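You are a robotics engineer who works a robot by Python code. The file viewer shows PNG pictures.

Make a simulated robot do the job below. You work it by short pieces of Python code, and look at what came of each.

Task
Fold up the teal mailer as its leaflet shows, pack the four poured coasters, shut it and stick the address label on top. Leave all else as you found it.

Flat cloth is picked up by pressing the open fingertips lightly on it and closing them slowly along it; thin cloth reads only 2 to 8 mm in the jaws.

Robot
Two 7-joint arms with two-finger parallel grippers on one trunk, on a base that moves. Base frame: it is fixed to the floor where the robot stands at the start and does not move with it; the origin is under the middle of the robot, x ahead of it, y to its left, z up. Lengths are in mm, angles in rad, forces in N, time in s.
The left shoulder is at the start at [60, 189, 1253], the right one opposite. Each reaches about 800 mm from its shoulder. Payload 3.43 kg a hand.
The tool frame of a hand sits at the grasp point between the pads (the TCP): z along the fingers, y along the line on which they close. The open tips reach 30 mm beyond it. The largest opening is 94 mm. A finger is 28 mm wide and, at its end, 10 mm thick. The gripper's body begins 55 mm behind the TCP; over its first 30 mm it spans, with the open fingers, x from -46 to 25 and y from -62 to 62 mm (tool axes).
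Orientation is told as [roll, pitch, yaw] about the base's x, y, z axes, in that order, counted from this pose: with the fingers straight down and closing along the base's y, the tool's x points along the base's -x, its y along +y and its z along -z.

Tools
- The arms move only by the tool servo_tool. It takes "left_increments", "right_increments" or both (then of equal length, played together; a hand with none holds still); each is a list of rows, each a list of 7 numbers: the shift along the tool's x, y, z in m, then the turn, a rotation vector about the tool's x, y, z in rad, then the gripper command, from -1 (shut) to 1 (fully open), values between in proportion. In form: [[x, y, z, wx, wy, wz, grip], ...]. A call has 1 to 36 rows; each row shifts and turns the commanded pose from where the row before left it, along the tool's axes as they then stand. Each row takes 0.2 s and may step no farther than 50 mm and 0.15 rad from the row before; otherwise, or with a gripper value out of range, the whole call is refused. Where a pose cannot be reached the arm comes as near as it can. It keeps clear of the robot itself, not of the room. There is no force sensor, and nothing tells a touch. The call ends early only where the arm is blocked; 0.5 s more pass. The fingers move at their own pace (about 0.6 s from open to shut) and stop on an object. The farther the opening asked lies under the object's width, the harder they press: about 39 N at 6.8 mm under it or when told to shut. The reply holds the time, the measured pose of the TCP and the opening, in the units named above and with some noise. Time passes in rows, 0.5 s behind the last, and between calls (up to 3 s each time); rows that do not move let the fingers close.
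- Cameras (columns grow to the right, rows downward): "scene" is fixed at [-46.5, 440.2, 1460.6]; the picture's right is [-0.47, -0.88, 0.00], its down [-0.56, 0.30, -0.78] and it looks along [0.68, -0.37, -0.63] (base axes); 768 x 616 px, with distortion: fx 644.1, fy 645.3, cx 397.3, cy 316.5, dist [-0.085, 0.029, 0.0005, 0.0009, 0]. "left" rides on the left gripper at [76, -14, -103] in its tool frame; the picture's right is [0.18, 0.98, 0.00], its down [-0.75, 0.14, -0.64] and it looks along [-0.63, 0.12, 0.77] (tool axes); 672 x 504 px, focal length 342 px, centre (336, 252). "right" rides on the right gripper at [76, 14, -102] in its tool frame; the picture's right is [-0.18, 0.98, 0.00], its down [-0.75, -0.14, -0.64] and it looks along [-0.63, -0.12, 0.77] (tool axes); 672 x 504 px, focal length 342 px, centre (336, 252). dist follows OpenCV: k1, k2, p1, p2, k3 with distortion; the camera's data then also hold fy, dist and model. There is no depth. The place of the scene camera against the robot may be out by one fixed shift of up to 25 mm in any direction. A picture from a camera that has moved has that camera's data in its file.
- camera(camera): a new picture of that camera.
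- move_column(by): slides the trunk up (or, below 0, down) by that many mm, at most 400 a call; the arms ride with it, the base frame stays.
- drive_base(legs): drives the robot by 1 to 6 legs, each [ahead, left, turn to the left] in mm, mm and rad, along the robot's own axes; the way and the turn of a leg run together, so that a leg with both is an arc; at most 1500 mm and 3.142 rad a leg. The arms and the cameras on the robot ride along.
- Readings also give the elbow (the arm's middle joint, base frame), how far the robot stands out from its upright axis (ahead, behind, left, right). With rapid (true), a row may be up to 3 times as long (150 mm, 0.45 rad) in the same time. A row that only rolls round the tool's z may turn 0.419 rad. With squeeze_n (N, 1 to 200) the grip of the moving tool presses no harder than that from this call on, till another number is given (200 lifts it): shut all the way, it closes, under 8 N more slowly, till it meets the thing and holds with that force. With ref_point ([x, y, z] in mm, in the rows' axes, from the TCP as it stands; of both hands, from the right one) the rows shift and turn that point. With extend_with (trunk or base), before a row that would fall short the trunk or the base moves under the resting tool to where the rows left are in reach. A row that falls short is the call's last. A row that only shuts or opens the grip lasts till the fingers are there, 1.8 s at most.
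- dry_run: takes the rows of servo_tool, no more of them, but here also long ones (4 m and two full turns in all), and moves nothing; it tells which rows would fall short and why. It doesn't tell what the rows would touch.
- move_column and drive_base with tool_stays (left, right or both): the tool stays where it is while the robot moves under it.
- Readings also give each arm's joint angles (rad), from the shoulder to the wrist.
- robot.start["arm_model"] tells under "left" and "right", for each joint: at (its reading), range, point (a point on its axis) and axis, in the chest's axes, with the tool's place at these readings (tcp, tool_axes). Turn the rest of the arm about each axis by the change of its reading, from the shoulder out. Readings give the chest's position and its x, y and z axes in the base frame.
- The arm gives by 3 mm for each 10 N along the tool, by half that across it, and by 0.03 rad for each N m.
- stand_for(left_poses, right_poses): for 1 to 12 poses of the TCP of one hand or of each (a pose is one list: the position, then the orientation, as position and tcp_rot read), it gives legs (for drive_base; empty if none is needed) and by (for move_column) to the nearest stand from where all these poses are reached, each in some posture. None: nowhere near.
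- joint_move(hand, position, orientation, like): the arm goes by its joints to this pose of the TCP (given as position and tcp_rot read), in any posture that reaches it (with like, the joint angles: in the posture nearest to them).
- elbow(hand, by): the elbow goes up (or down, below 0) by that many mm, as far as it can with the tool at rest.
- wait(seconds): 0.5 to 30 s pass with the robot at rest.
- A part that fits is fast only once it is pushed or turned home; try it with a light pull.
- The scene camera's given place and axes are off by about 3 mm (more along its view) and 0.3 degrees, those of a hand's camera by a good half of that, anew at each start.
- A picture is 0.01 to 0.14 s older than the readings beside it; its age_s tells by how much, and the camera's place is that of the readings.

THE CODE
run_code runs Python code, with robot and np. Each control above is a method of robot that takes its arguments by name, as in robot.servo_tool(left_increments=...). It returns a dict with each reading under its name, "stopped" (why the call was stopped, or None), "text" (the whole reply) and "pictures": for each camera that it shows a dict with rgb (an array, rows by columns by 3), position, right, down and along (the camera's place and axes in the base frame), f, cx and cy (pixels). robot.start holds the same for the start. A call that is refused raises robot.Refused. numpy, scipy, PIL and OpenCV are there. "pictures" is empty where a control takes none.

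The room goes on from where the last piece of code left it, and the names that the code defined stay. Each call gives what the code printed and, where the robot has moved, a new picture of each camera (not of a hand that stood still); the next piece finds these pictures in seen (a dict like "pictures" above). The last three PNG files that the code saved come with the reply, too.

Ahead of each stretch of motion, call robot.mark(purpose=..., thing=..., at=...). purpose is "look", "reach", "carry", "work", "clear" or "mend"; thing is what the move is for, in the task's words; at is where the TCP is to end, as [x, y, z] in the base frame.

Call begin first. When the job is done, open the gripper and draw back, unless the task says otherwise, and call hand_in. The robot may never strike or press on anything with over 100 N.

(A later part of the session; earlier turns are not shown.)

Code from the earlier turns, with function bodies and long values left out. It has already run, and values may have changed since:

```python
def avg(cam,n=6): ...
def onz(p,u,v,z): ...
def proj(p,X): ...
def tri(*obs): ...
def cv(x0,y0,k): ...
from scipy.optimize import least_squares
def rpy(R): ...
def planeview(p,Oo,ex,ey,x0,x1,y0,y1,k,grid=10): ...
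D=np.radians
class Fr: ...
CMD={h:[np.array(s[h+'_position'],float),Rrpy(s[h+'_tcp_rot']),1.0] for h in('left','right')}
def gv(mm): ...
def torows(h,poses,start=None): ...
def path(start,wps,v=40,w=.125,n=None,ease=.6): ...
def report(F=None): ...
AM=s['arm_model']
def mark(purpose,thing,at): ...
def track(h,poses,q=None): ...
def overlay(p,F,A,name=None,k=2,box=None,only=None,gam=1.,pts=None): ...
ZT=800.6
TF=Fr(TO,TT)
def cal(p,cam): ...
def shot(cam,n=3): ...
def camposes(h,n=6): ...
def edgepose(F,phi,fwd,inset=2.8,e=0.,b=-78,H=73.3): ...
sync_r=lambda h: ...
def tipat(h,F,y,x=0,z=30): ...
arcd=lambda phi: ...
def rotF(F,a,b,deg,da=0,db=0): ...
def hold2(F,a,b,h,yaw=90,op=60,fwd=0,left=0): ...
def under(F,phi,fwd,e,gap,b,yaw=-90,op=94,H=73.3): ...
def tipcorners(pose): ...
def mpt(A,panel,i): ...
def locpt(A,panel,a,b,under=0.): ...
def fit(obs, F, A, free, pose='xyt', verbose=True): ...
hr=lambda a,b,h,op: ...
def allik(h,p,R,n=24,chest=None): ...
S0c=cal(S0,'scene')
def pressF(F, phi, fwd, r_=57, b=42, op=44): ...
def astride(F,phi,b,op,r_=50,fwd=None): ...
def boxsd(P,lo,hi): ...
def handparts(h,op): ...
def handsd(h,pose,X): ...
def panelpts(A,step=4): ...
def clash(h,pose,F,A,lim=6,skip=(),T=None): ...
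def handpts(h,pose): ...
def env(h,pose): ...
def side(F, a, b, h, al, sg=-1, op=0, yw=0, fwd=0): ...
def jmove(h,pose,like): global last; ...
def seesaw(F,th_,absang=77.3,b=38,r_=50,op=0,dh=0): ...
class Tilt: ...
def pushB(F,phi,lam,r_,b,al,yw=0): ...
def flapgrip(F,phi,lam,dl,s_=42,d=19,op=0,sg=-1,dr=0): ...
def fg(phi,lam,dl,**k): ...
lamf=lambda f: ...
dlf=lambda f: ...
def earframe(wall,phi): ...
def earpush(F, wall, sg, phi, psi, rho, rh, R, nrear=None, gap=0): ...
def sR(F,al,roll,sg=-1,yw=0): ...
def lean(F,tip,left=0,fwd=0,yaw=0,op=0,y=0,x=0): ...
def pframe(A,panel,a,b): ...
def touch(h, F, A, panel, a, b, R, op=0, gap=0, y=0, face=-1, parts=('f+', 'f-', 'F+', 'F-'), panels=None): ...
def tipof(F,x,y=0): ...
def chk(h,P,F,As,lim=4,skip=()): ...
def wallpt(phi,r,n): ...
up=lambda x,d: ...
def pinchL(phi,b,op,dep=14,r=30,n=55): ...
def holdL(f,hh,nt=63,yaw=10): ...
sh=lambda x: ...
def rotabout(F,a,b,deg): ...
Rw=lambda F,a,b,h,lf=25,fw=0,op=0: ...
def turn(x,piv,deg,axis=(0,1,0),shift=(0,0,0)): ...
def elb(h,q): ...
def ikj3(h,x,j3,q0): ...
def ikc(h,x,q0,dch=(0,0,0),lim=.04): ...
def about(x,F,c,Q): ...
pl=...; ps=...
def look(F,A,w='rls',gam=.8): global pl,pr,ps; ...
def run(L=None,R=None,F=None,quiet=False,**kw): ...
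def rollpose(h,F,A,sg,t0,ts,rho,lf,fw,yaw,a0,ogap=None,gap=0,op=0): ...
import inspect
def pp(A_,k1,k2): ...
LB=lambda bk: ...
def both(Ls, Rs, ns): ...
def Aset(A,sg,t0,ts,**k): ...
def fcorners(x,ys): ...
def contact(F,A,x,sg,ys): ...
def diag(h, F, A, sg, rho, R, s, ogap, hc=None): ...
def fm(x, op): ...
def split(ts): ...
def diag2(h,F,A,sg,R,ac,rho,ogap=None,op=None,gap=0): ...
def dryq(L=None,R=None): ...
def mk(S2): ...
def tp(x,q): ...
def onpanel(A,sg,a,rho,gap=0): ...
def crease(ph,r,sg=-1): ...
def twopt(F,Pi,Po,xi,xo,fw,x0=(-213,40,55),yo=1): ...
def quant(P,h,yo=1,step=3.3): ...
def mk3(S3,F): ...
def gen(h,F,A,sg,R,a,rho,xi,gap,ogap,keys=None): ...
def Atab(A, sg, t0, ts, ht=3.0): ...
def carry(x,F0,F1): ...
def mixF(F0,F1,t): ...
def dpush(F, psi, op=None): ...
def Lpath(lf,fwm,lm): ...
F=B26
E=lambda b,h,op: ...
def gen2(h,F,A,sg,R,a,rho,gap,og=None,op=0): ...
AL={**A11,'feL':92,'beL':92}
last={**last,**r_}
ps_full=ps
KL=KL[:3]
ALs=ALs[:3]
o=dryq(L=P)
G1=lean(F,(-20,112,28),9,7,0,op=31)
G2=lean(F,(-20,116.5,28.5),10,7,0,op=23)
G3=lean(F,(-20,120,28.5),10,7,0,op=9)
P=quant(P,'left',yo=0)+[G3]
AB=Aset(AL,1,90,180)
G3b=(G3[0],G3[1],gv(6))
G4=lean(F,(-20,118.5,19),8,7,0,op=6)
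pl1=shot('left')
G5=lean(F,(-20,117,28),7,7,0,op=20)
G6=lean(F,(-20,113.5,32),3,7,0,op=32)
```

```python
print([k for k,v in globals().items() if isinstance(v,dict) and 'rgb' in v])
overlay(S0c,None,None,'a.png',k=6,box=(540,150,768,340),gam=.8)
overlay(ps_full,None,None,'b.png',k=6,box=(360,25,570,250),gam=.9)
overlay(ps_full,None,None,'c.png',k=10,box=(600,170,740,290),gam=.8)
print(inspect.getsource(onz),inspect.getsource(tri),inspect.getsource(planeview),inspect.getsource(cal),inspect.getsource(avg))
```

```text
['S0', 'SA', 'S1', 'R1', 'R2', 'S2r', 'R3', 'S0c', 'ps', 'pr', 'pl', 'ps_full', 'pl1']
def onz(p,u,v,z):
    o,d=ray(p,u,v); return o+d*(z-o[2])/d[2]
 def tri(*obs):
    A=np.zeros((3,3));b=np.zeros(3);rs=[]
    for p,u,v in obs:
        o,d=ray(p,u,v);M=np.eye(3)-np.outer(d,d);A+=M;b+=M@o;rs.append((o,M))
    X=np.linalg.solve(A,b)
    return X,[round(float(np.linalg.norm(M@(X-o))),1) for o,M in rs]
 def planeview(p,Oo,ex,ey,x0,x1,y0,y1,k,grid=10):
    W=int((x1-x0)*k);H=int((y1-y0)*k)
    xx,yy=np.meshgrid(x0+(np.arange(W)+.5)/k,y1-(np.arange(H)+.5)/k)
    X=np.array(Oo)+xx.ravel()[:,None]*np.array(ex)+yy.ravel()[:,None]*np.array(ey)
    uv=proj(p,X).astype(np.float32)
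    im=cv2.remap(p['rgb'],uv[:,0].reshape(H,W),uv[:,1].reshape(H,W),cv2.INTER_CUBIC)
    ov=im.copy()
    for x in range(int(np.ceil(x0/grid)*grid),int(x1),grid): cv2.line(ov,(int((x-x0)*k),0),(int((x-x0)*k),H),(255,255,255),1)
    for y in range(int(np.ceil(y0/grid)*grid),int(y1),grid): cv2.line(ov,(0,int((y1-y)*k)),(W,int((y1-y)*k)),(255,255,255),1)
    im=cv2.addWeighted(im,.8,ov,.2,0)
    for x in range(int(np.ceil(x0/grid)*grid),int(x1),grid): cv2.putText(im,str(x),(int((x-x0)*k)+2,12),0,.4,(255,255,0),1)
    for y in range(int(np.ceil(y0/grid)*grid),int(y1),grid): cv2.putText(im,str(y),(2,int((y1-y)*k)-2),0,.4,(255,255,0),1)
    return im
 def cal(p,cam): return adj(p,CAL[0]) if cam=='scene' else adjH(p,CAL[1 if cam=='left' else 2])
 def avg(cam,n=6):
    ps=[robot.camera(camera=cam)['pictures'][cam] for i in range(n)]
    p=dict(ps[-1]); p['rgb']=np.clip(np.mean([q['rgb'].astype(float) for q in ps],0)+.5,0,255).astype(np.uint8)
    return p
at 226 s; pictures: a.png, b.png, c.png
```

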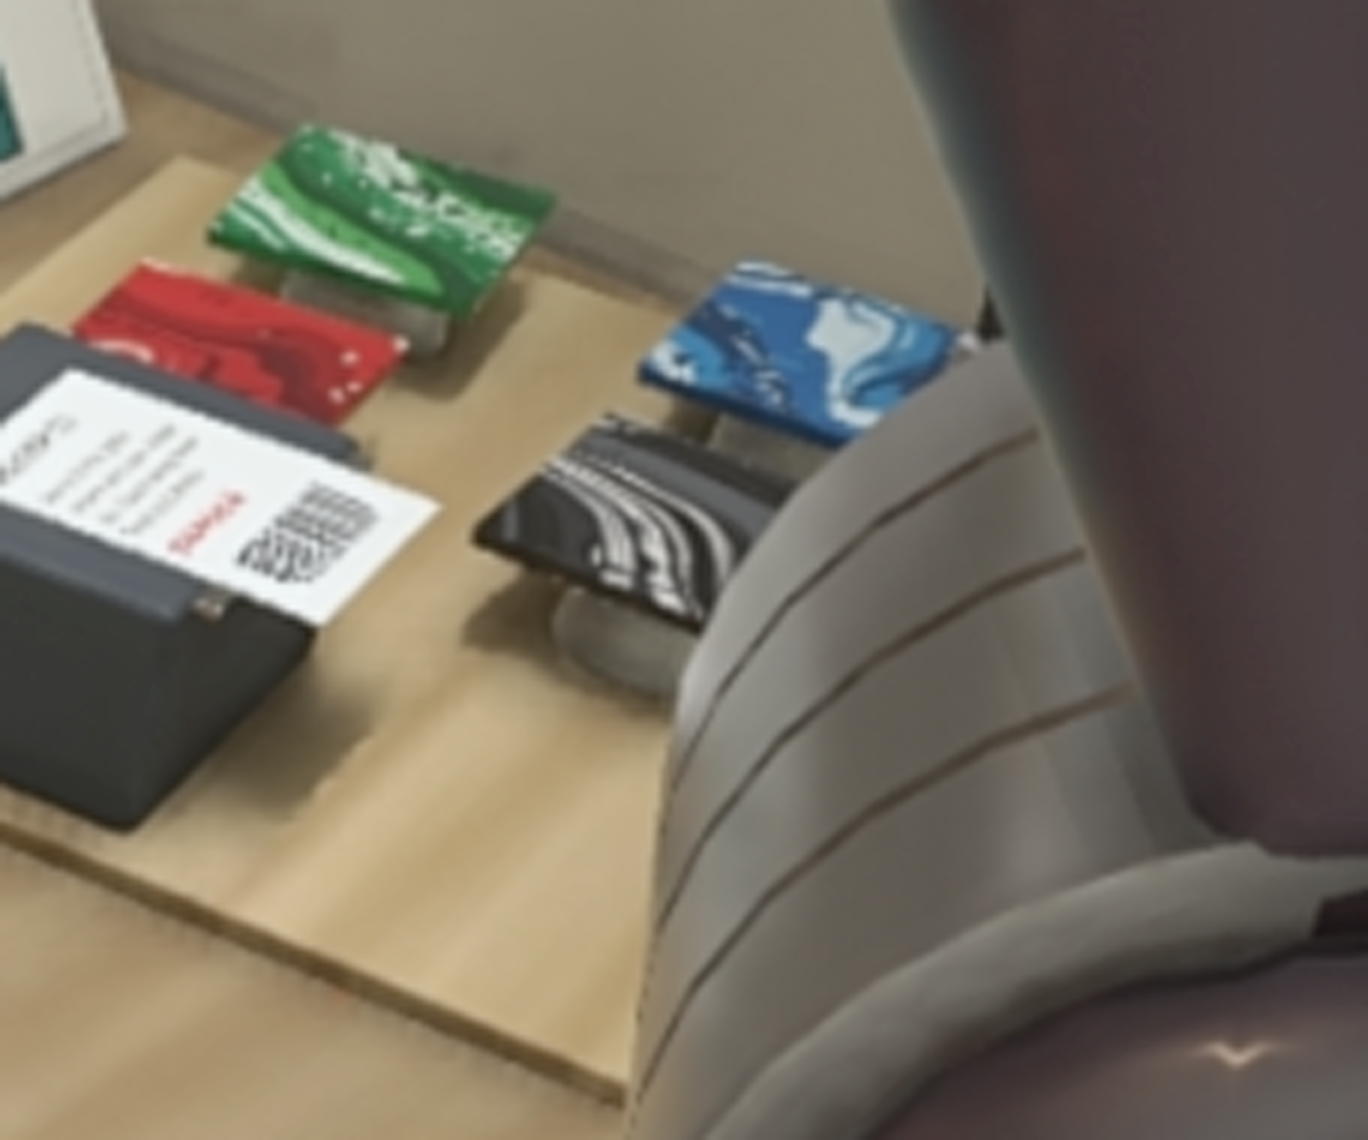

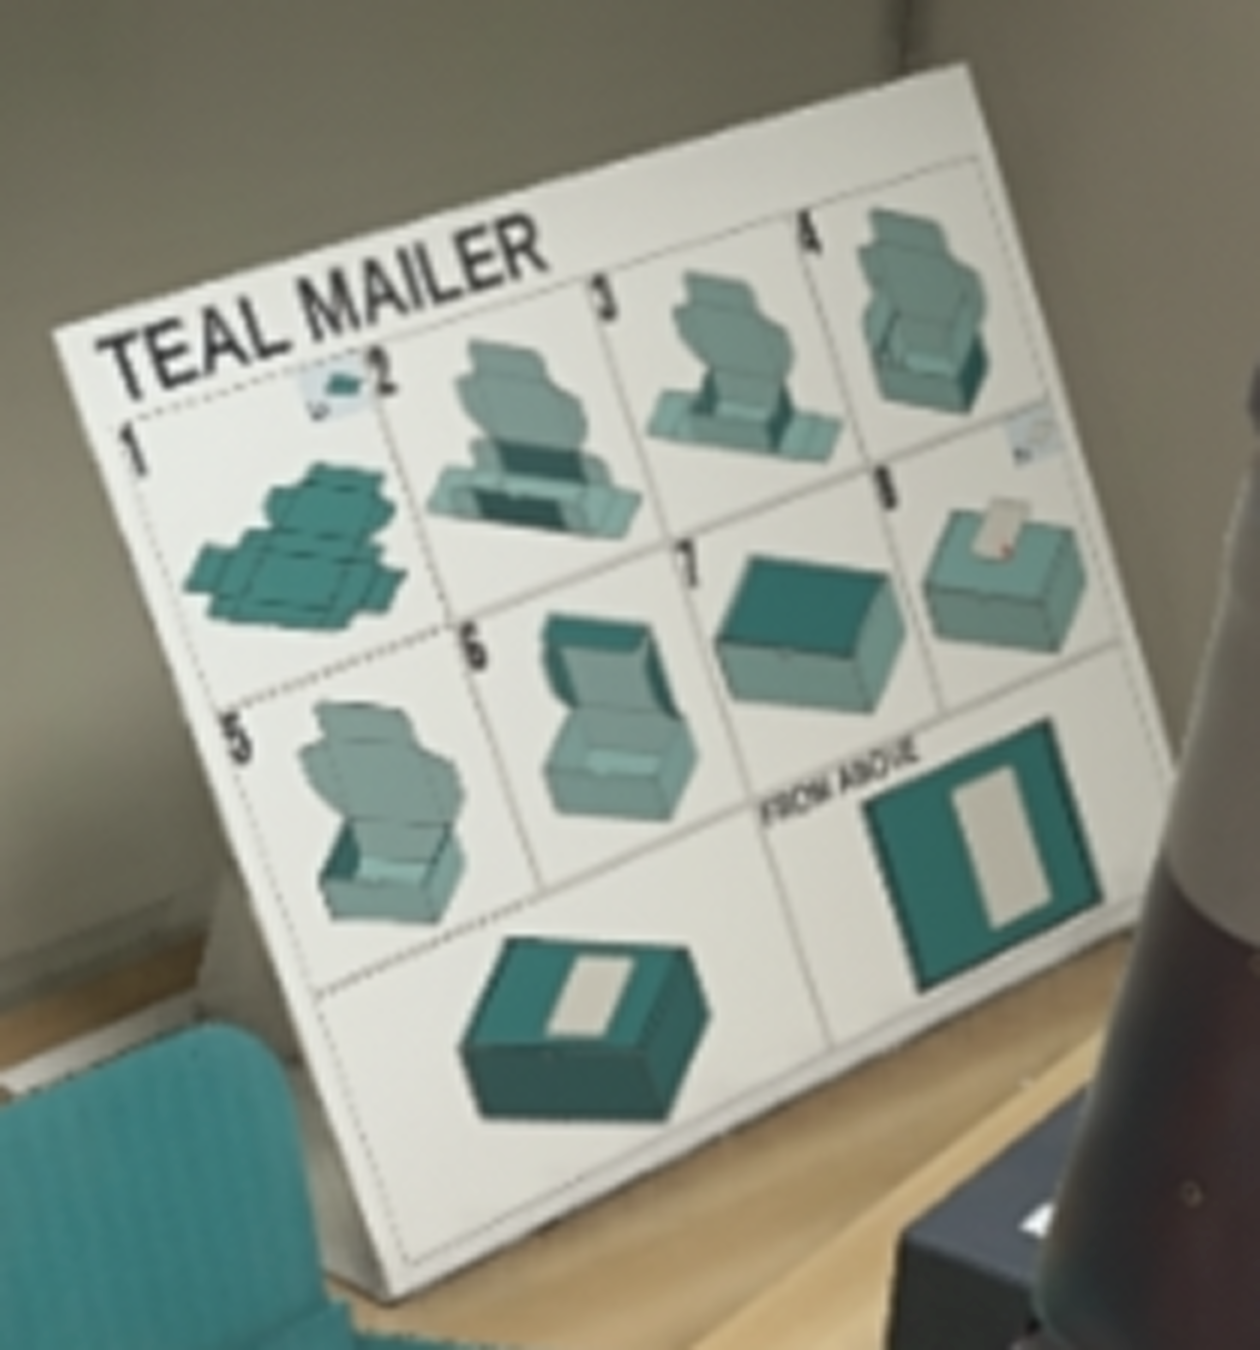

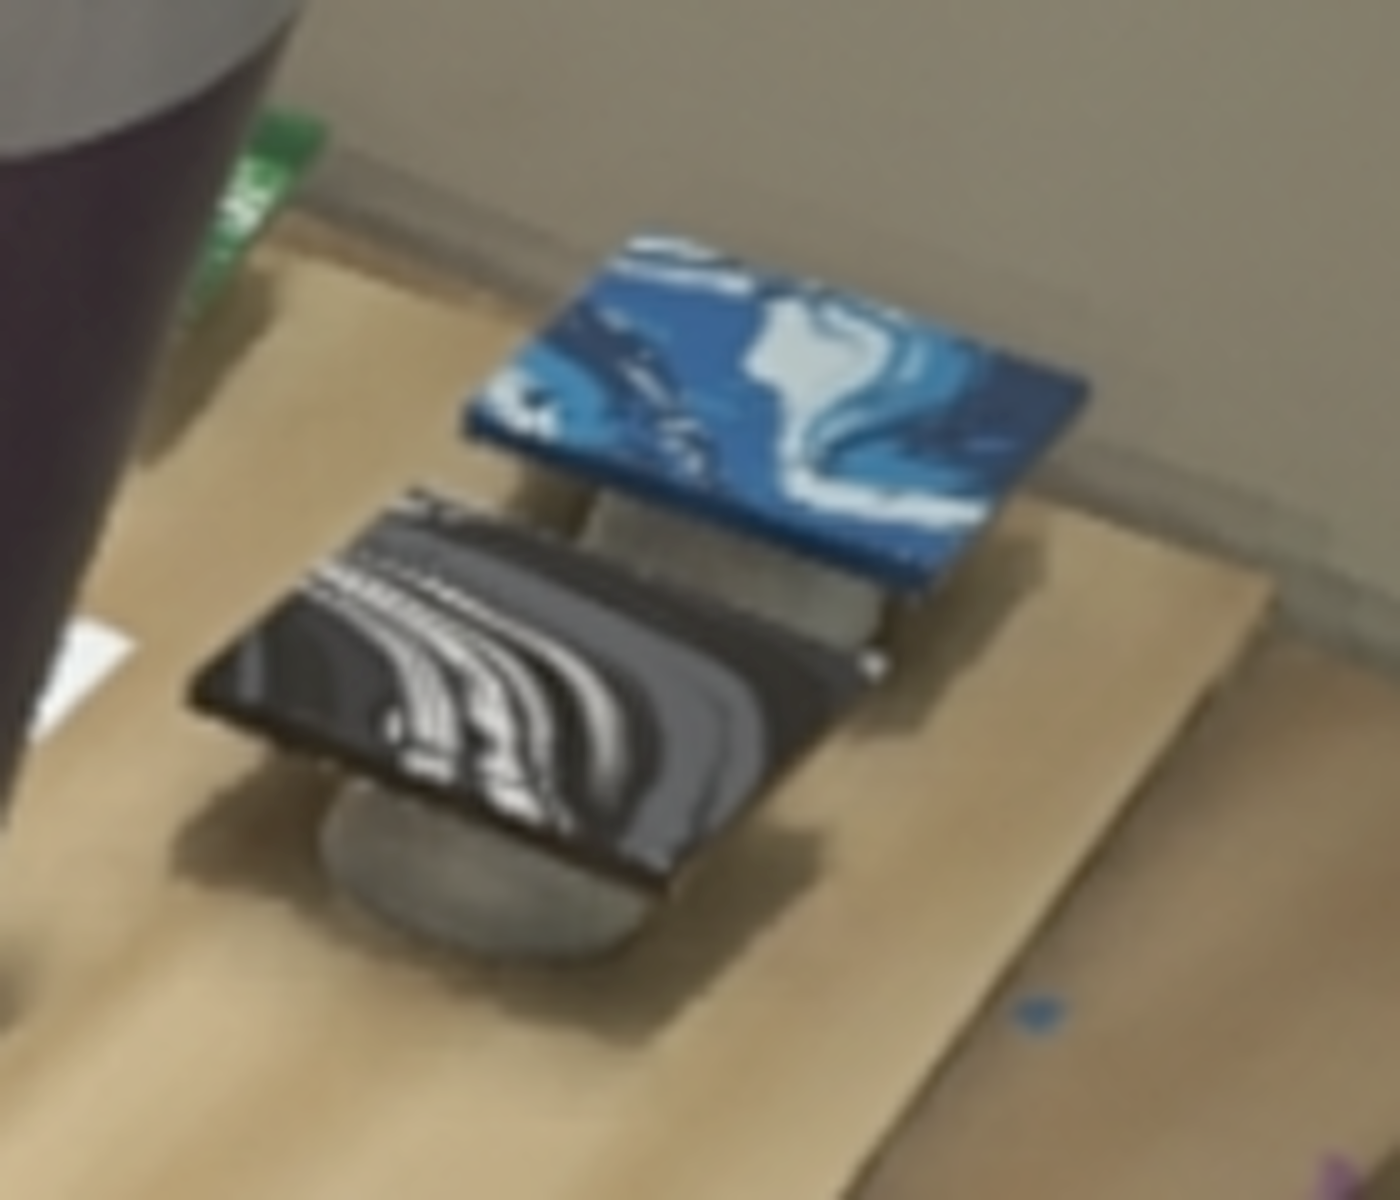

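```python
cb=cv(600,170,10);ca=cv(540,150,6)
CO={'black':(ps_full,[cb(187,685),cb(413,487),cb(888,662),cb(668,877)]),'blue':(ps_full,[cb(462,410),cb(640,228),cb(1093,380),cb(930,575)]),'green':(S0c,[ca(208,232),ca(305,125),ca(558,192),ca(468,312)]),'red':(S0c,[ca(145,258),ca(412,343),ca(338,425)])}
rim=np.array([TF.inv(onz(ps_full,*cb(*q),ZT+7))[:2] for q in[(320,835),(345,895),(420,940),(530,960),(610,945),(655,905)]])
o=least_squares(lambda v:np.linalg.norm(rim-v[:2],axis=1)-v[2],[*rim.mean(0)+[0,-20],30]);print('cup',o.x,o.fun)
for h in(40,50,60,70):
    print(h)
    for k,(p,U) in CO.items():
        X=np.array([TF.inv(onz(p,*q,ZT+h)) for q in U]);d=np.diff(np.vstack([X,X[:1]]),axis=0)
        print('  ',k,(X[:,:2].mean(0) if len(U)==4 else (X[0,:2]+X[2,:2])/2).round(0),np.linalg.norm(d,axis=1).round(1),np.degrees(np.arctan2(d[:,1],d[:,0])).round(0))
print('board',[TF.inv(onz(ps_full,*q,ZT+7)).round(0) for q in(cb(1272,578),(651,332),(472,256))],TF.inv(onz(S0c,*ca(182,155),ZT+7)).round(0))
print('table right edge',[TF.inv(onz(ps_full,*q,ZT)).round(0) for q in(cb(1300,640),cb(1390,680),cb(400,250))])
```

```text
cup [ 156.1 -847.6   29.3] [-0.4  0.3  0.4 -0.2 -0.6  0.5]
40
   black [ 162. -860.] [92.4 91.  93.7 89.7] [ -83. -172.   96.    7.]
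   blue [ 185. -985.] [93.3 91.1 93.2 90.6] [ -80. -171.  100.    9.]
   green [ 334. -956.] [94.4 89.4 99.4 89.8] [ -74. -163.  106.   13.]
   red [ 315. -848.] [ 92.1  62.4 111.9] [-167.  104.  -21.]
50
   black [ 155. -844.] [90.8 89.5 92.2 88.2] [ -83. -172.   96.    7.]
   blue [ 178. -967.] [91.8 89.6 91.7 89.1] [ -80. -171.  100.    9.]
   green [ 324. -938.] [92.8 87.9 97.7 88.4] [ -74. -163.  106.   13.]
   red [ 305. -832.] [ 90.5  61.4 110.1] [-167.  104.  -21.]
60
   black [ 148. -828.] [89.3 88.  90.6 86.7] [ -83. -172.   96.    7.]
   blue [ 170. -949.] [90.2 88.1 90.1 87.6] [ -80. -171.  100.    9.]
   green [ 314. -921.] [91.2 86.4 96.1 86.9] [ -74. -163.  106.   13.]
   red [ 295. -816.] [ 89.   60.3 108.2] [-167.  104.  -21.]
70
   black [ 140. -811.] [87.8 86.5 89.1 85.2] [ -83. -172.   96.    7.]
   blue [ 163. -930.] [88.7 86.6 88.6 86.1] [ -80. -171.  100.    9.]
   green [ 304. -903.] [89.7 84.9 94.4 85.4] [ -74. -163.  106.   13.]
   red [ 286. -800.] [ 87.5  59.3 106.4] [-167.  104.  -21.]
board [array([  110., -1056.,     7.]), array([  38., -667.,    7.]), array([ 363., -608.,    7.])] [ 441. -996.    7.]
table right edge [array([   99., -1051.,     0.]), array([   81., -1051.,     0.]), array([  300., -1051.,     0.])]
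at 226 s; pictures: none, as the robot has not moved
```

```python
for u,w in((675,-1051),(690,-1065),(720,-1090),(760,-1120)):
    print((u,w),proj(ps_full,TF.p(np.array([[u,w,250.],[u,w,350.]]))).round(0).tolist())
overlay(ps_full,None,None,'a.png',k=3,box=(380,0,768,440),gam=.7)
print(AM['right'].keys());print(np.round(AM['right']['point'],0),np.round(AM['right']['tcp'],0))
print(TF.inv(np.array(last['chest position'])),last['robot x, y, heading'],TF.th)
COc={'black':(156,-847,7),'blue':(179,-970,9.5),'green':(326,-941,15),'red':(307,-835,13.5)}
PS=[lean(TF,(u,w,41),0,0,90+t,op=94) for u,w,t in COc.values()]
for bw in(-440,-470):
    Pb=lean(TF,(125,bw,5),0,0,90)
    print(robot.stand_for(right_poses=[[*map(float,x[0]),*map(float,rpy(x[1]))] for x in PS+[Pb]])['text'])
```

```text
(675, -1051) [[516.0, 31.0], [521.0, -18.0]]
(690, -1065) [[515.0, 28.0], [520.0, -20.0]]
(720, -1090) [[512.0, 24.0], [517.0, -23.0]]
(760, -1120) [[508.0, 18.0], [512.0, -28.0]]
dict_keys(['at', 'range', 'point', 'axis', 'slides', 'tcp', 'tool_axes'])
[[  54. -184. -101.]
 [  53. -183.   -1.]
 [  44. -183.  158.]
 [ 168. -175.  262.]
 [ 229. -172.  191.]
 [ 288. -169.   17.]
 [ 288. -169.  -53.]] [ 290. -170. -188.]
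[-315.9 -314.2  370.8] [-2.7, -1.0, 0.221] 0.2234021442552742
legs: [[150.0, -225.0, 0.0]]
by: 0.0
legs: [[150.0, -225.0, 0.0]]
by: 0.0
at 226 s; pictures: scene, a.png
```

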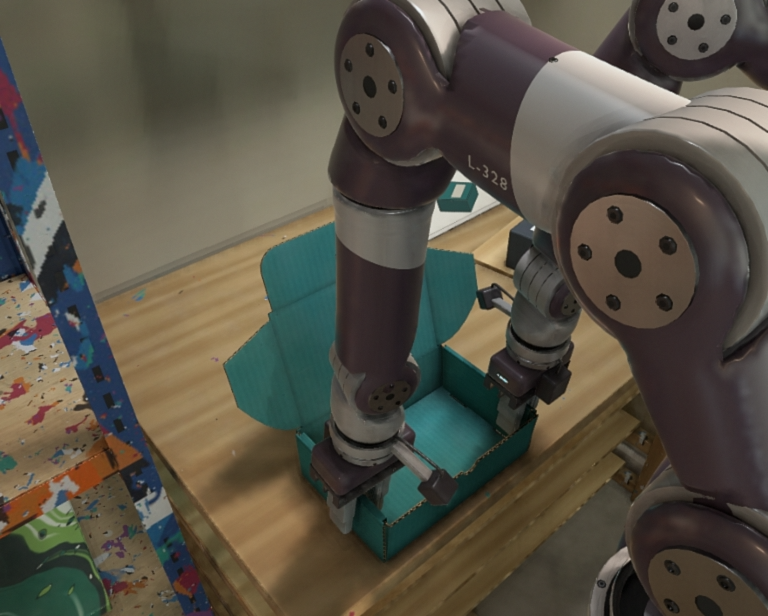

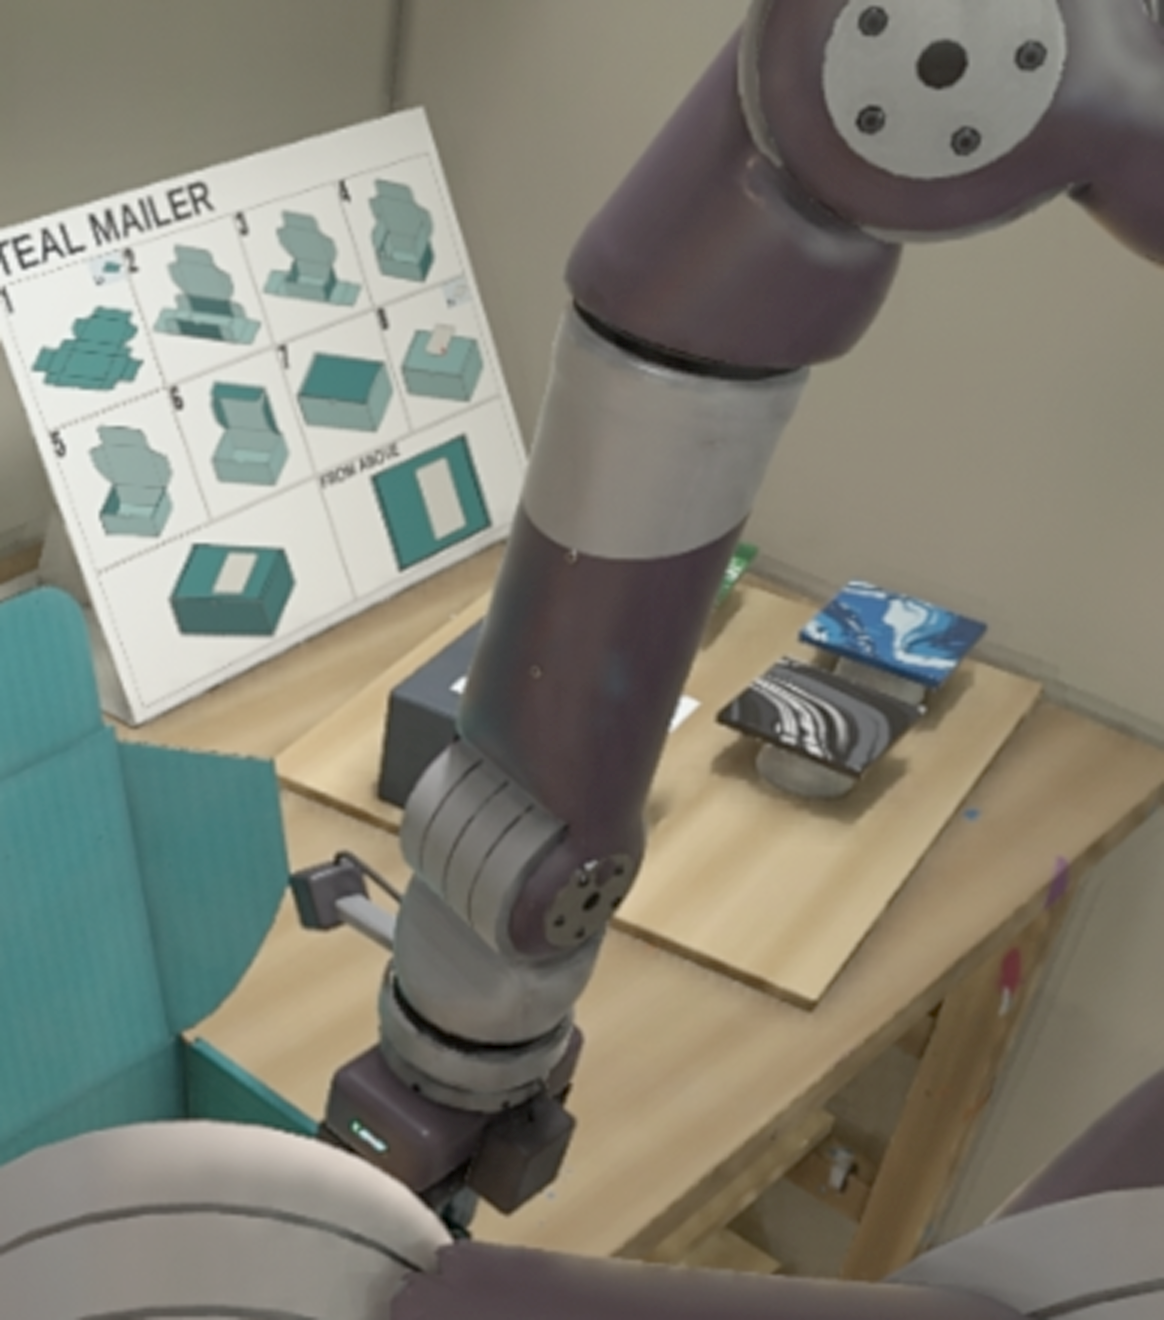

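```python
print([l for l in robot.start['text'].split('\n') if 'stands' in l or 'heading' in l],last['stands out'])
B27=Fr(TF.p(160,-460,0),TF.th)
for d in((0,-345,0),(0,-345,-60),(20,-345,-60),(25,-380,-60),(0,-400,-60)):
    row=[]
    for fw in(0,6,10):
        es=[]
        for x in[lean(Fr(TF.p(u,w,0),TF.th+D(t)),(0,0,h),0,fw,0) for u,w,t in(COc['green'],COc['red']) for h in(40,)]+[lean(B27,(0,-25,h),0,fw,0) for h in(3,110)]:
            q,e=ikc('right',x,np.array([0,1.,.3,1.4,0,0,0]),d);es.append((round(e),round(q[3],1),round(q[5],1)))
        row.append((fw,es))
    print(d);[print('   ',r) for r in row]
```

```text
['robot x, y, heading: [-0.1, 2.3, 0.001]', 'stands out: [391.0, 230.0, 478.0, 264.0]'] [455.0, 259.0, 260.0, 277.0]
(0, -345, 0)
    (0, [(26, np.float64(0.9), np.float64(0.9)), (8, np.float64(0.9), np.float64(0.9)), (0, np.float64(0.8), np.float64(0.9)), (8, np.float64(1.2), np.float64(0.9))])
    (6, [(3, np.float64(0.8), np.float64(0.9)), (0, np.float64(0.9), np.float64(0.8)), (0, np.float64(0.9), np.float64(0.7)), (0, np.float64(1.1), np.float64(0.8))])
    (10, [(0, np.float64(0.8), np.float64(0.8)), (0, np.float64(1.0), np.float64(0.6)), (0, np.float64(1.0), np.float64(0.6)), (0, np.float64(1.2), np.float64(0.7))])
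(0, -345, -60)
    (0, [(32, np.float64(1.0), np.float64(0.9)), (16, np.float64(1.1), np.float64(0.9)), (0, np.float64(1.0), np.float64(0.9)), (22, np.float64(1.3), np.float64(0.9))])
    (6, [(8, np.float64(1.0), np.float64(0.9)), (0, np.float64(1.0), np.float64(0.9)), (0, np.float64(1.0), np.float64(0.8)), (2, np.float64(1.3), np.float64(0.9))])
    (10, [(0, np.float64(0.9), np.float64(0.9)), (0, np.float64(1.1), np.float64(0.7)), (0, np.float64(1.1), np.float64(0.7)), (0, np.float64(1.2), np.float64(0.9))])
(20, -345, -60)
    (0, [(20, np.float64(1.1), np.float64(0.9)), (4, np.float64(1.1), np.float64(0.9)), (0, np.float64(1.0), np.float64(0.9)), (14, np.float64(1.3), np.float64(0.9))])
    (6, [(0, np.float64(0.9), np.float64(0.9)), (0, np.float64(1.1), np.float64(0.8)), (0, np.float64(1.1), np.float64(0.7)), (0, np.float64(1.2), np.float64(0.9))])
    (10, [(0, np.float64(1.0), np.float64(0.8)), (0, np.float64(1.2), np.float64(0.6)), (0, np.float64(1.2), np.float64(0.6)), (0, np.float64(1.3), np.float64(0.8))])
(25, -380, -60)
    (0, [(14, np.float64(1.1), np.float64(0.9)), (2, np.float64(1.2), np.float64(0.9)), (4, np.float64(1.0), np.float64(0.9)), (25, np.float64(1.3), np.float64(0.9))])
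    (6, [(0, np.float64(1.0), np.float64(0.9)), (0, np.float64(1.2), np.float64(0.7)), (0, np.float64(1.0), np.float64(0.8)), (6, np.float64(1.2), np.float64(0.9))])
    (10, [(0, np.float64(1.1), np.float64(0.7)), (0, np.float64(1.2), np.float64(0.6)), (0, np.float64(1.1), np.float64(0.7)), (0, np.float64(1.1), np.float64(0.9))])
(0, -400, -60)
    (0, [(28, np.float64(1.0), np.float64(0.9)), (18, np.float64(1.1), np.float64(0.9)), (24, np.float64(0.9), np.float64(0.9)), (42, np.float64(1.2), np.float64(0.9))])
    (6, [(3, np.float64(1.0), np.float64(0.9)), (0, np.float64(1.0), np.float64(0.9)), (5, np.float64(0.9), np.float64(0.9)), (23, np.float64(1.1), np.float64(0.9))])
    (10, [(0, np.float64(1.0), np.float64(0.8)), (0, np.float64(1.1), np.float64(0.7)), (0, np.float64(0.8), np.float64(0.9)), (11, np.float64(1.1), np.float64(0.9))])
at 226 s; pictures: none, as the robot has not moved
```

```python
B27=Fr(TF.p(150,-465,0),TF.th)
Rc=tuple(CMD['right']);Lc=tuple(CMD['left'])
Lw=[lean(F,(-24,113,88),4,5,0,op=32),lean(TF,(62,-85,140),5,0,-10,op=36),lean(TF,(45,20,195),3,-4,-45,op=50)]
Rw_=[Rc,up(carry(Rc,F,mixF(F,B27,.45)),1),carry(Rc,F,B27)]
PLx,PRx=both(Lw,Rw_,[4,5,6])
print(track('left',PLx)[::3].round(2),track('right',PRx)[-1].round(2))
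Rr=carry(Rc,F,B27);R1=(Rr[0],Rr[1],gv(30))
Rup=[R1,lean(B27,(-47,-114,85),0,4,-184,op=34),lean(B27,(-38,-98,118),0,3,-250,op=60),lean(TF,(140,-512,130),0,0,-353,op=94)]
P2=[R1]+path(R1,Rup[1:],v=30,w=.14)
print(len(P2),track('right',PRx+P2)[-len(P2)::4].round(2))
for x in P2[::3]: print(tipof(B27,x),clash('right',x,B27,AB,lim=10))
print(dryq(L=PLx,R=PRx),dryq(R=PRx[::3]+PRx[-1:]+P2))
```

```text
[[-0.   0.6  0.5  1.9 -1.8  0.1  1.8  0. ]
 [-0.1  0.8 -0.2  2.3 -1.   0.1  1.   0. ]
 [-0.   0.7 -0.2  2.4 -0.3  0.2  0.2  0. ]
 [ 0.1  0.7 -0.2  2.4 -0.2  0.4 -0.2  0. ]
 [ 0.3  0.6 -0.3  2.3 -0.1  0.5 -0.8  0. ]] [ 0.2  1.1 -0.2  2.1 -2.8 -0.1 -0.5  0.5]
25 [[ 0.2  1.1 -0.2  2.1 -2.8 -0.1 -0.5  0.5]
 [ 0.2  0.9 -0.2  2.2 -2.8 -0.2 -0.3 14.5]
 [ 0.2  0.8 -0.2  2.2 -2.8 -0.2  0.3 20.7]
 [ 0.2  0.8 -0.2  2.2 -2.8 -0.3  0.9 25.7]
 [ 0.2  0.8 -0.2  2.2 -2.8 -0.3  1.5 33.1]
 [ 0.1  0.8 -0.2  2.1 -2.8 -0.4  2.1 38. ]
 [ 0.1  0.8 -0.2  2.1 -2.8 -0.4  2.6 39.4]]
[ -48. -114.   29.] []
[ -47. -114.   88.] []
[ -44. -110.  106.] []
[ -40. -102.  115.] []
[-36. -94. 120.] []
[-30. -85. 124.] []
[-24. -73. 128.] []
[-16. -59. 130.] []
[-10. -47. 130.] []
right hand would fall short: row 15 (row 15: the arm can't take that pose from this posture; short by 13.0 mm and 0.0 rad; another posture of the arm  right hand would fall short: row 9, 10, 11, 12, 13, 14, 15, 16, 17, 18, 19, 20, 21, 22, 23, 24, 25, 26, 27, 28, 29, 30, 31 (row 9: joint 5 at its end
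at 226 s; pictures: scene
```

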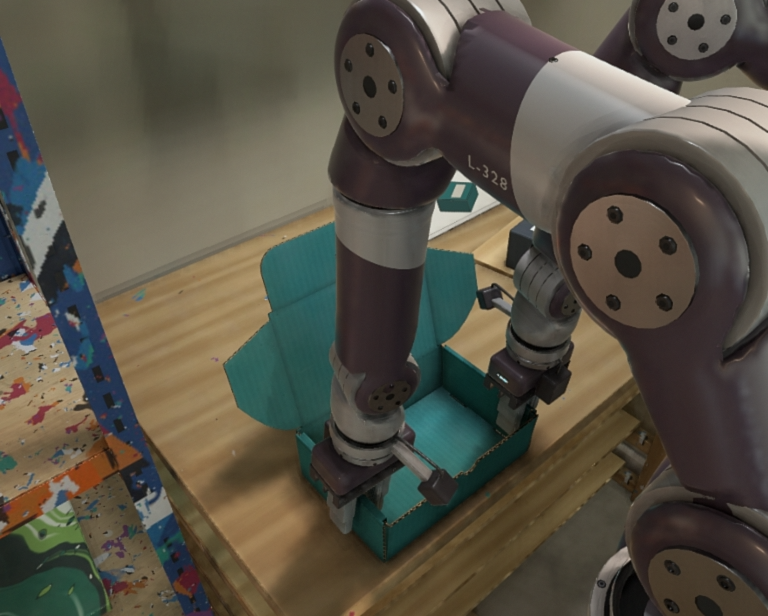

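```python
for mid,end in(((150,-300),(150,-465)),((165,-330),(160,-465)),((170,-300),(165,-465))):
    B27=Fr(TF.p(*end,0),TF.th);Fm=Fr(TF.p(*mid,0),TF.th)
    Rw_=[Rc,up(carry(Rc,F,Fm),1),carry(Rc,F,B27)]
    PLx,PRx=both(Lw,Rw_,[4,5,6])
    Rr=carry(Rc,F,B27);R1=(Rr[0],Rr[1],gv(30))
    for fws in((4,3),(0,-3)):
        Rup=[R1,lean(B27,(-47,-114,85),0,fws[0],-184,op=34),lean(B27,(-38,-98,118),0,fws[1],-250,op=60),lean(TF,(140,-512,130),0,0,-353,op=94)]
        P2=[R1]+path(R1,Rup[1:],v=30,w=.14)
        print(mid,end,fws,track('right',PRx+P2)[[8,11,14,20,-1],4:].round(1).tolist(),dryq(R=PRx[4:]+P2))
```

```text
(150, -300) (150, -465) (4, 3) [[-0.3, 0.1, -2.6, 0.0], [-0.2, 0.1, -3.0, 0.9], [-0.4, 0.0, -3.0, 8.5], [0.0, 0.3, -3.0, 2.4], [0.0, 0.5, -0.2, 0.0]] right hand would fall short: row 10, 13, 14 (row 10: joint 7 at its end (1 is at the shoulder); short by 19.0 mm and 0.0 rad; another posture of the a
(150, -300) (150, -465) (0, -3) [[-0.3, 0.1, -2.6, 0.0], [-0.2, 0.1, -3.0, 0.9], [-0.4, 0.0, -3.0, 8.5], [-0.0, 0.4, -2.9, 0.0], [0.0, 0.5, -0.2, 0.0]] right hand would fall short: row 10, 13, 14, 15 (row 10: joint 7 at its end (1 is at the shoulder); short by 19.0 mm and 0.0 rad; another posture of t
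(165, -330) (160, -465) (4, 3) [[-0.2, 0.1, -2.8, 0.0], [-0.2, 0.1, -3.0, 5.0], [-0.4, 0.0, -3.0, 11.2], [0.0, 0.3, -3.0, 1.7], [0.0, 0.5, -0.2, 0.0]] right hand would fall short: row 9, 10, 13, 14 (row 9: joint 7 at its end (1 is at the shoulder); short by 16.0 mm and 0.0 rad; another posture of the
(165, -330) (160, -465) (0, -3) [[-0.2, 0.1, -2.8, 0.0], [-0.2, 0.1, -3.0, 5.0], [-0.4, 0.0, -3.0, 11.2], [-0.0, 0.4, -2.9, 0.0], [0.0, 0.5, -0.2, 0.0]] right hand would fall short: row 9, 10, 13, 14 (row 9: joint 7 at its end (1 is at the shoulder); short by 16.0 mm and 0.0 rad; another posture of the
(170, -300) (165, -465) (4, 3) [[-0.2, 0.1, -2.8, 0.0], [-0.1, 0.1, -3.0, 3.3], [-0.4, 0.1, -3.0, 12.5], [0.0, 0.3, -3.0, 1.3], [0.0, 0.5, -0.2, 0.0]] right hand would fall short: row 9, 10, 13, 14 (row 9: joint 7 at its end (1 is at the shoulder); short by 4.0 mm and 0.0 rad; another posture of the 
(170, -300) (165, -465) (0, -3) [[-0.2, 0.1, -2.8, 0.0], [-0.1, 0.1, -3.0, 3.3], [-0.4, 0.1, -3.0, 12.5], [-0.0, 0.4, -2.9, 0.0], [0.0, 0.5, -0.2, 0.0]] right hand would fall short: row 9, 10, 13, 14 (row 9: joint 7 at its end (1 is at the shoulder); short by 4.0 mm and 0.0 rad; another posture of the
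at 226 s; pictures: scene
```

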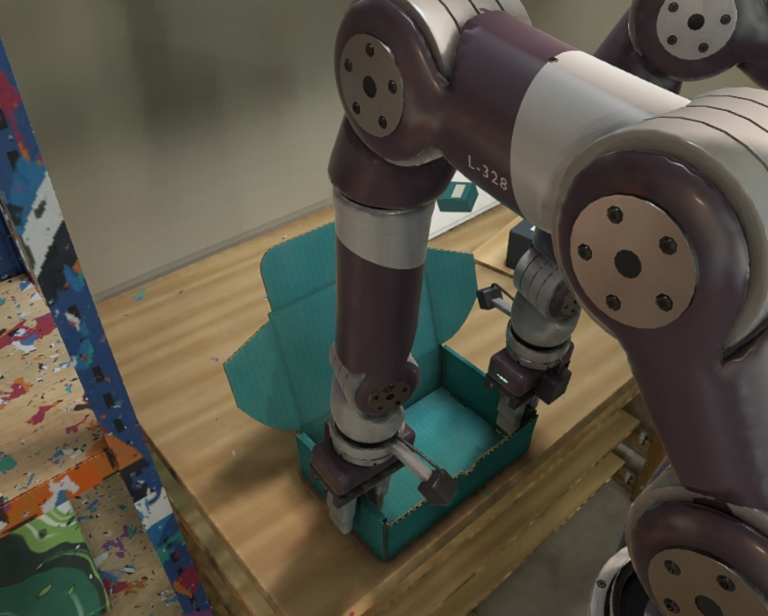

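```python
def minlean(x_of,d,q0=np.array([0,1.,.3,1.4,0,0,0])):
    for fw in range(0,30,1):
        q,e=ikc('right',x_of(fw),q0,d)
        if e<.3: return fw
for d in((0,-250,0),(0,-250,50),(0,-250,100),(0,-250,150),(15,-255,50),(25,-255,50),(25,-255,100)):
    print(d,{k:minlean(lambda fw:lean(Fr(TF.p(u,w,0),TF.th+D(t)),(0,0,62),0,fw,0),d) for k,(u,w,t) in COc.items()},[minlean(lambda fw:lean(TF,(165,-505,h),0,fw,0),d) for h in(3,110)])
```

```text
(0, -250, 0) {'black': 0, 'blue': 0, 'green': 13, 'red': 4} [0, 0]
(0, -250, 50) {'black': 0, 'blue': 0, 'green': 13, 'red': 3} [0, 0]
(0, -250, 100) {'black': 0, 'blue': 0, 'green': 17, 'red': 4} [0, 0]
(0, -250, 150) {'black': 0, 'blue': 0, 'green': 25, 'red': 7} [0, 0]
(15, -255, 50) {'black': 0, 'blue': 0, 'green': 10, 'red': 1} [0, 0]
(25, -255, 50) {'black': 0, 'blue': 0, 'green': 7, 'red': 0} [0, 0]
(25, -255, 100) {'black': 0, 'blue': 0, 'green': 9, 'red': 0} [0, 0]
at 226 s; pictures: none, as the robot has not moved
```

```python
B27=Fr(TF.p(165,-234,0),TF.th)
Lw=[lean(F,(-24,113,88),4,5,0,op=32),lean(TF,(85,-85,135),5,0,-15,op=36),lean(B27,(-45,205,180),3,-3,-55,op=50)]
Rw_=[Rc,up(carry(Rc,F,mixF(F,B27,.5)),.5),carry(Rc,F,B27)]
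PLx,PRx=both(Lw,Rw_,[4,4,5])
print(track('left',PLx)[::4].round(2),track('right',PRx)[-1].round(2))
o=dryq(L=PLx,R=PRx);print(o)
if o=='OK':
    mark('carry','teal mailer',PRx[-1][0])
    run(L=PLx,R=PRx,F=B27)
    base0=np.array(last['robot x, y, heading'])
    mark('carry','teal mailer',PRx[-1][0]+TF.R@[15,-245,0])
    r_=robot.drive_base(legs=[[15,-245,0]]);last={**last,**r_};print(r_['stopped'],base0,last['robot x, y, heading'])
    b1=np.array(last['robot x, y, heading']);Fa=Fr(np.r_[base0[:2],0],base0[2]);Fb=Fr(np.r_[b1[:2],0],b1[2])
    for h in CMD: CMD[h]=list(carry(tuple(CMD[h]),Fa,Fb))
    B28=Fr(Fb.p(Fa.inv(B27.p(0,0,0))),B27.th+b1[2]-base0[2]);F=B28;print(TF.inv(F.p(0,0,0)),np.degrees(F.th-TF.th));report(F)
    look(F,AB,'rls')
```

```text
[[-0.   0.6  0.5  1.9 -1.8  0.1  1.9  0. ]
 [-0.   0.8 -0.2  2.3 -0.5  0.1  0.5  0. ]
 [ 0.1  0.7 -0.3  2.2 -0.2  0.5 -0.3  0. ]
 [ 0.2  0.8 -0.3  2.  -0.1  0.7 -1.1  0. ]] [-0.4  1.  -0.1  1.9 -0.2  0.2 -2.6  0. ]
OK
Traceback (most recent call last):
  File "code180", line 10, in <module>
    run(L=PLx,R=PRx,F=B27)
    ~~~^^^^^^^^^^^^^^^^^^^
  File "code116", line 3, in run
    r_=_run0b(L=L,R=R,F=F,quiet=quiet,**kw)
  File "code10", line 58, in run
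    r_=robot.servo_tool(**a,**kw);last={**last,**r_}
Refused: row 9 steps farther than a row can; nothing moved
at 226 s; pictures: scene
```

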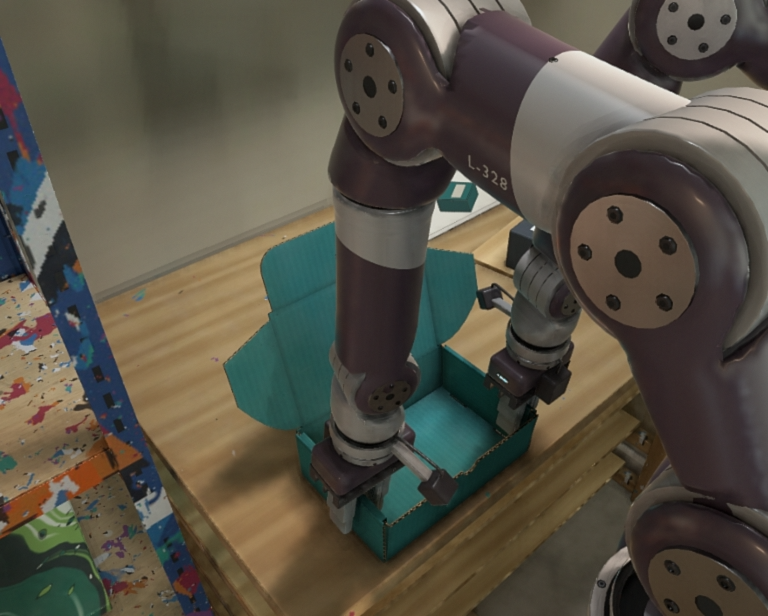

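```python
def steps(h,P):
    r=np.array(torows(h,P));return round(np.linalg.norm(r[:,:3],axis=1).max()*1000,1),round(np.linalg.norm(r[:,3:6],axis=1).max(),3)
Lw[2]=lean(B27,(-45,205,180),3,0,-55,op=50)
PLx,PRx=both(Lw,Rw_,[4,4,6]);print(steps('left',PLx),steps('right',PRx))
o=dryq(L=PLx,R=PRx);print(o)
def drive(legs):
    global last
    b0=np.array(last['robot x, y, heading'])
    r_=robot.drive_base(legs=legs);last={**last,**r_};b1=np.array(last['robot x, y, heading']);print(r_['stopped'],b0,b1)
    Fa=Fr(np.r_[b0[:2],0],b0[2]);Fb=Fr(np.r_[b1[:2],0],b1[2])
    for h in CMD: CMD[h]=list(carry(tuple(CMD[h]),Fa,Fb))
    return Fa,Fb
if o=='OK':
    mark('carry','teal mailer',PRx[-1][0])
    run(L=PLx,R=PRx,F=B27)
    mark('carry','teal mailer',PRx[-1][0]+TF.R@[15,-245,0])
    Fa,Fb=drive([[15,-245,0]])
    B28=Fr(Fb.p(Fa.inv(B27.p(0,0,0))),B27.th+Fb.th-Fa.th);F=B28;print(TF.inv(F.p(0,0,0)),np.degrees(F.th-TF.th));report(F)
    look(F,AB,'rls')
```

```text
(np.float64(18.5), np.float64(0.125)) (np.float64(12.8), np.float64(0.001))
OK
left at [-41.9 203.9 206. ] err [ 3.1  0.5 -4. ] rot err mrad [-7.   8.6 -6.6] open 50.2 q [0.22, 0.74, -0.26, 2.08, -0.08, 0.59, -1.12]
right at [ -50.1 -115.4   59.8] err [ 0.4 -1.3  1. ] rot err mrad [ 3.7  5.3 -5.3] open 12.6 q [-0.41, 1.06, -0.13, 1.96, -0.22, 0.18, -2.51]
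None [-2.7 -1.   0.2] [  65.4 -231.8    0.2]
[ 180.1 -473.2    0. ] 0.11459155902616475
left at [-42.8 198.9 205. ] err [ 2.2 -4.5 -5. ] rot err mrad [-4.2  8.1 -7.7] open 50.2 q [0.25, 0.74, -0.26, 2.07, -0.07, 0.59, -1.16]
right at [ -49.5 -119.5   60.5] err [ 0.9 -5.4  1.7] rot err mrad [ 6.7  0.3 -9. ] open 12.6 q [-0.43, 1.06, -0.13, 1.95, -0.24, 0.19, -2.48]
at 232 s; pictures: scene, right, left, b.png, c.png, a.png
```

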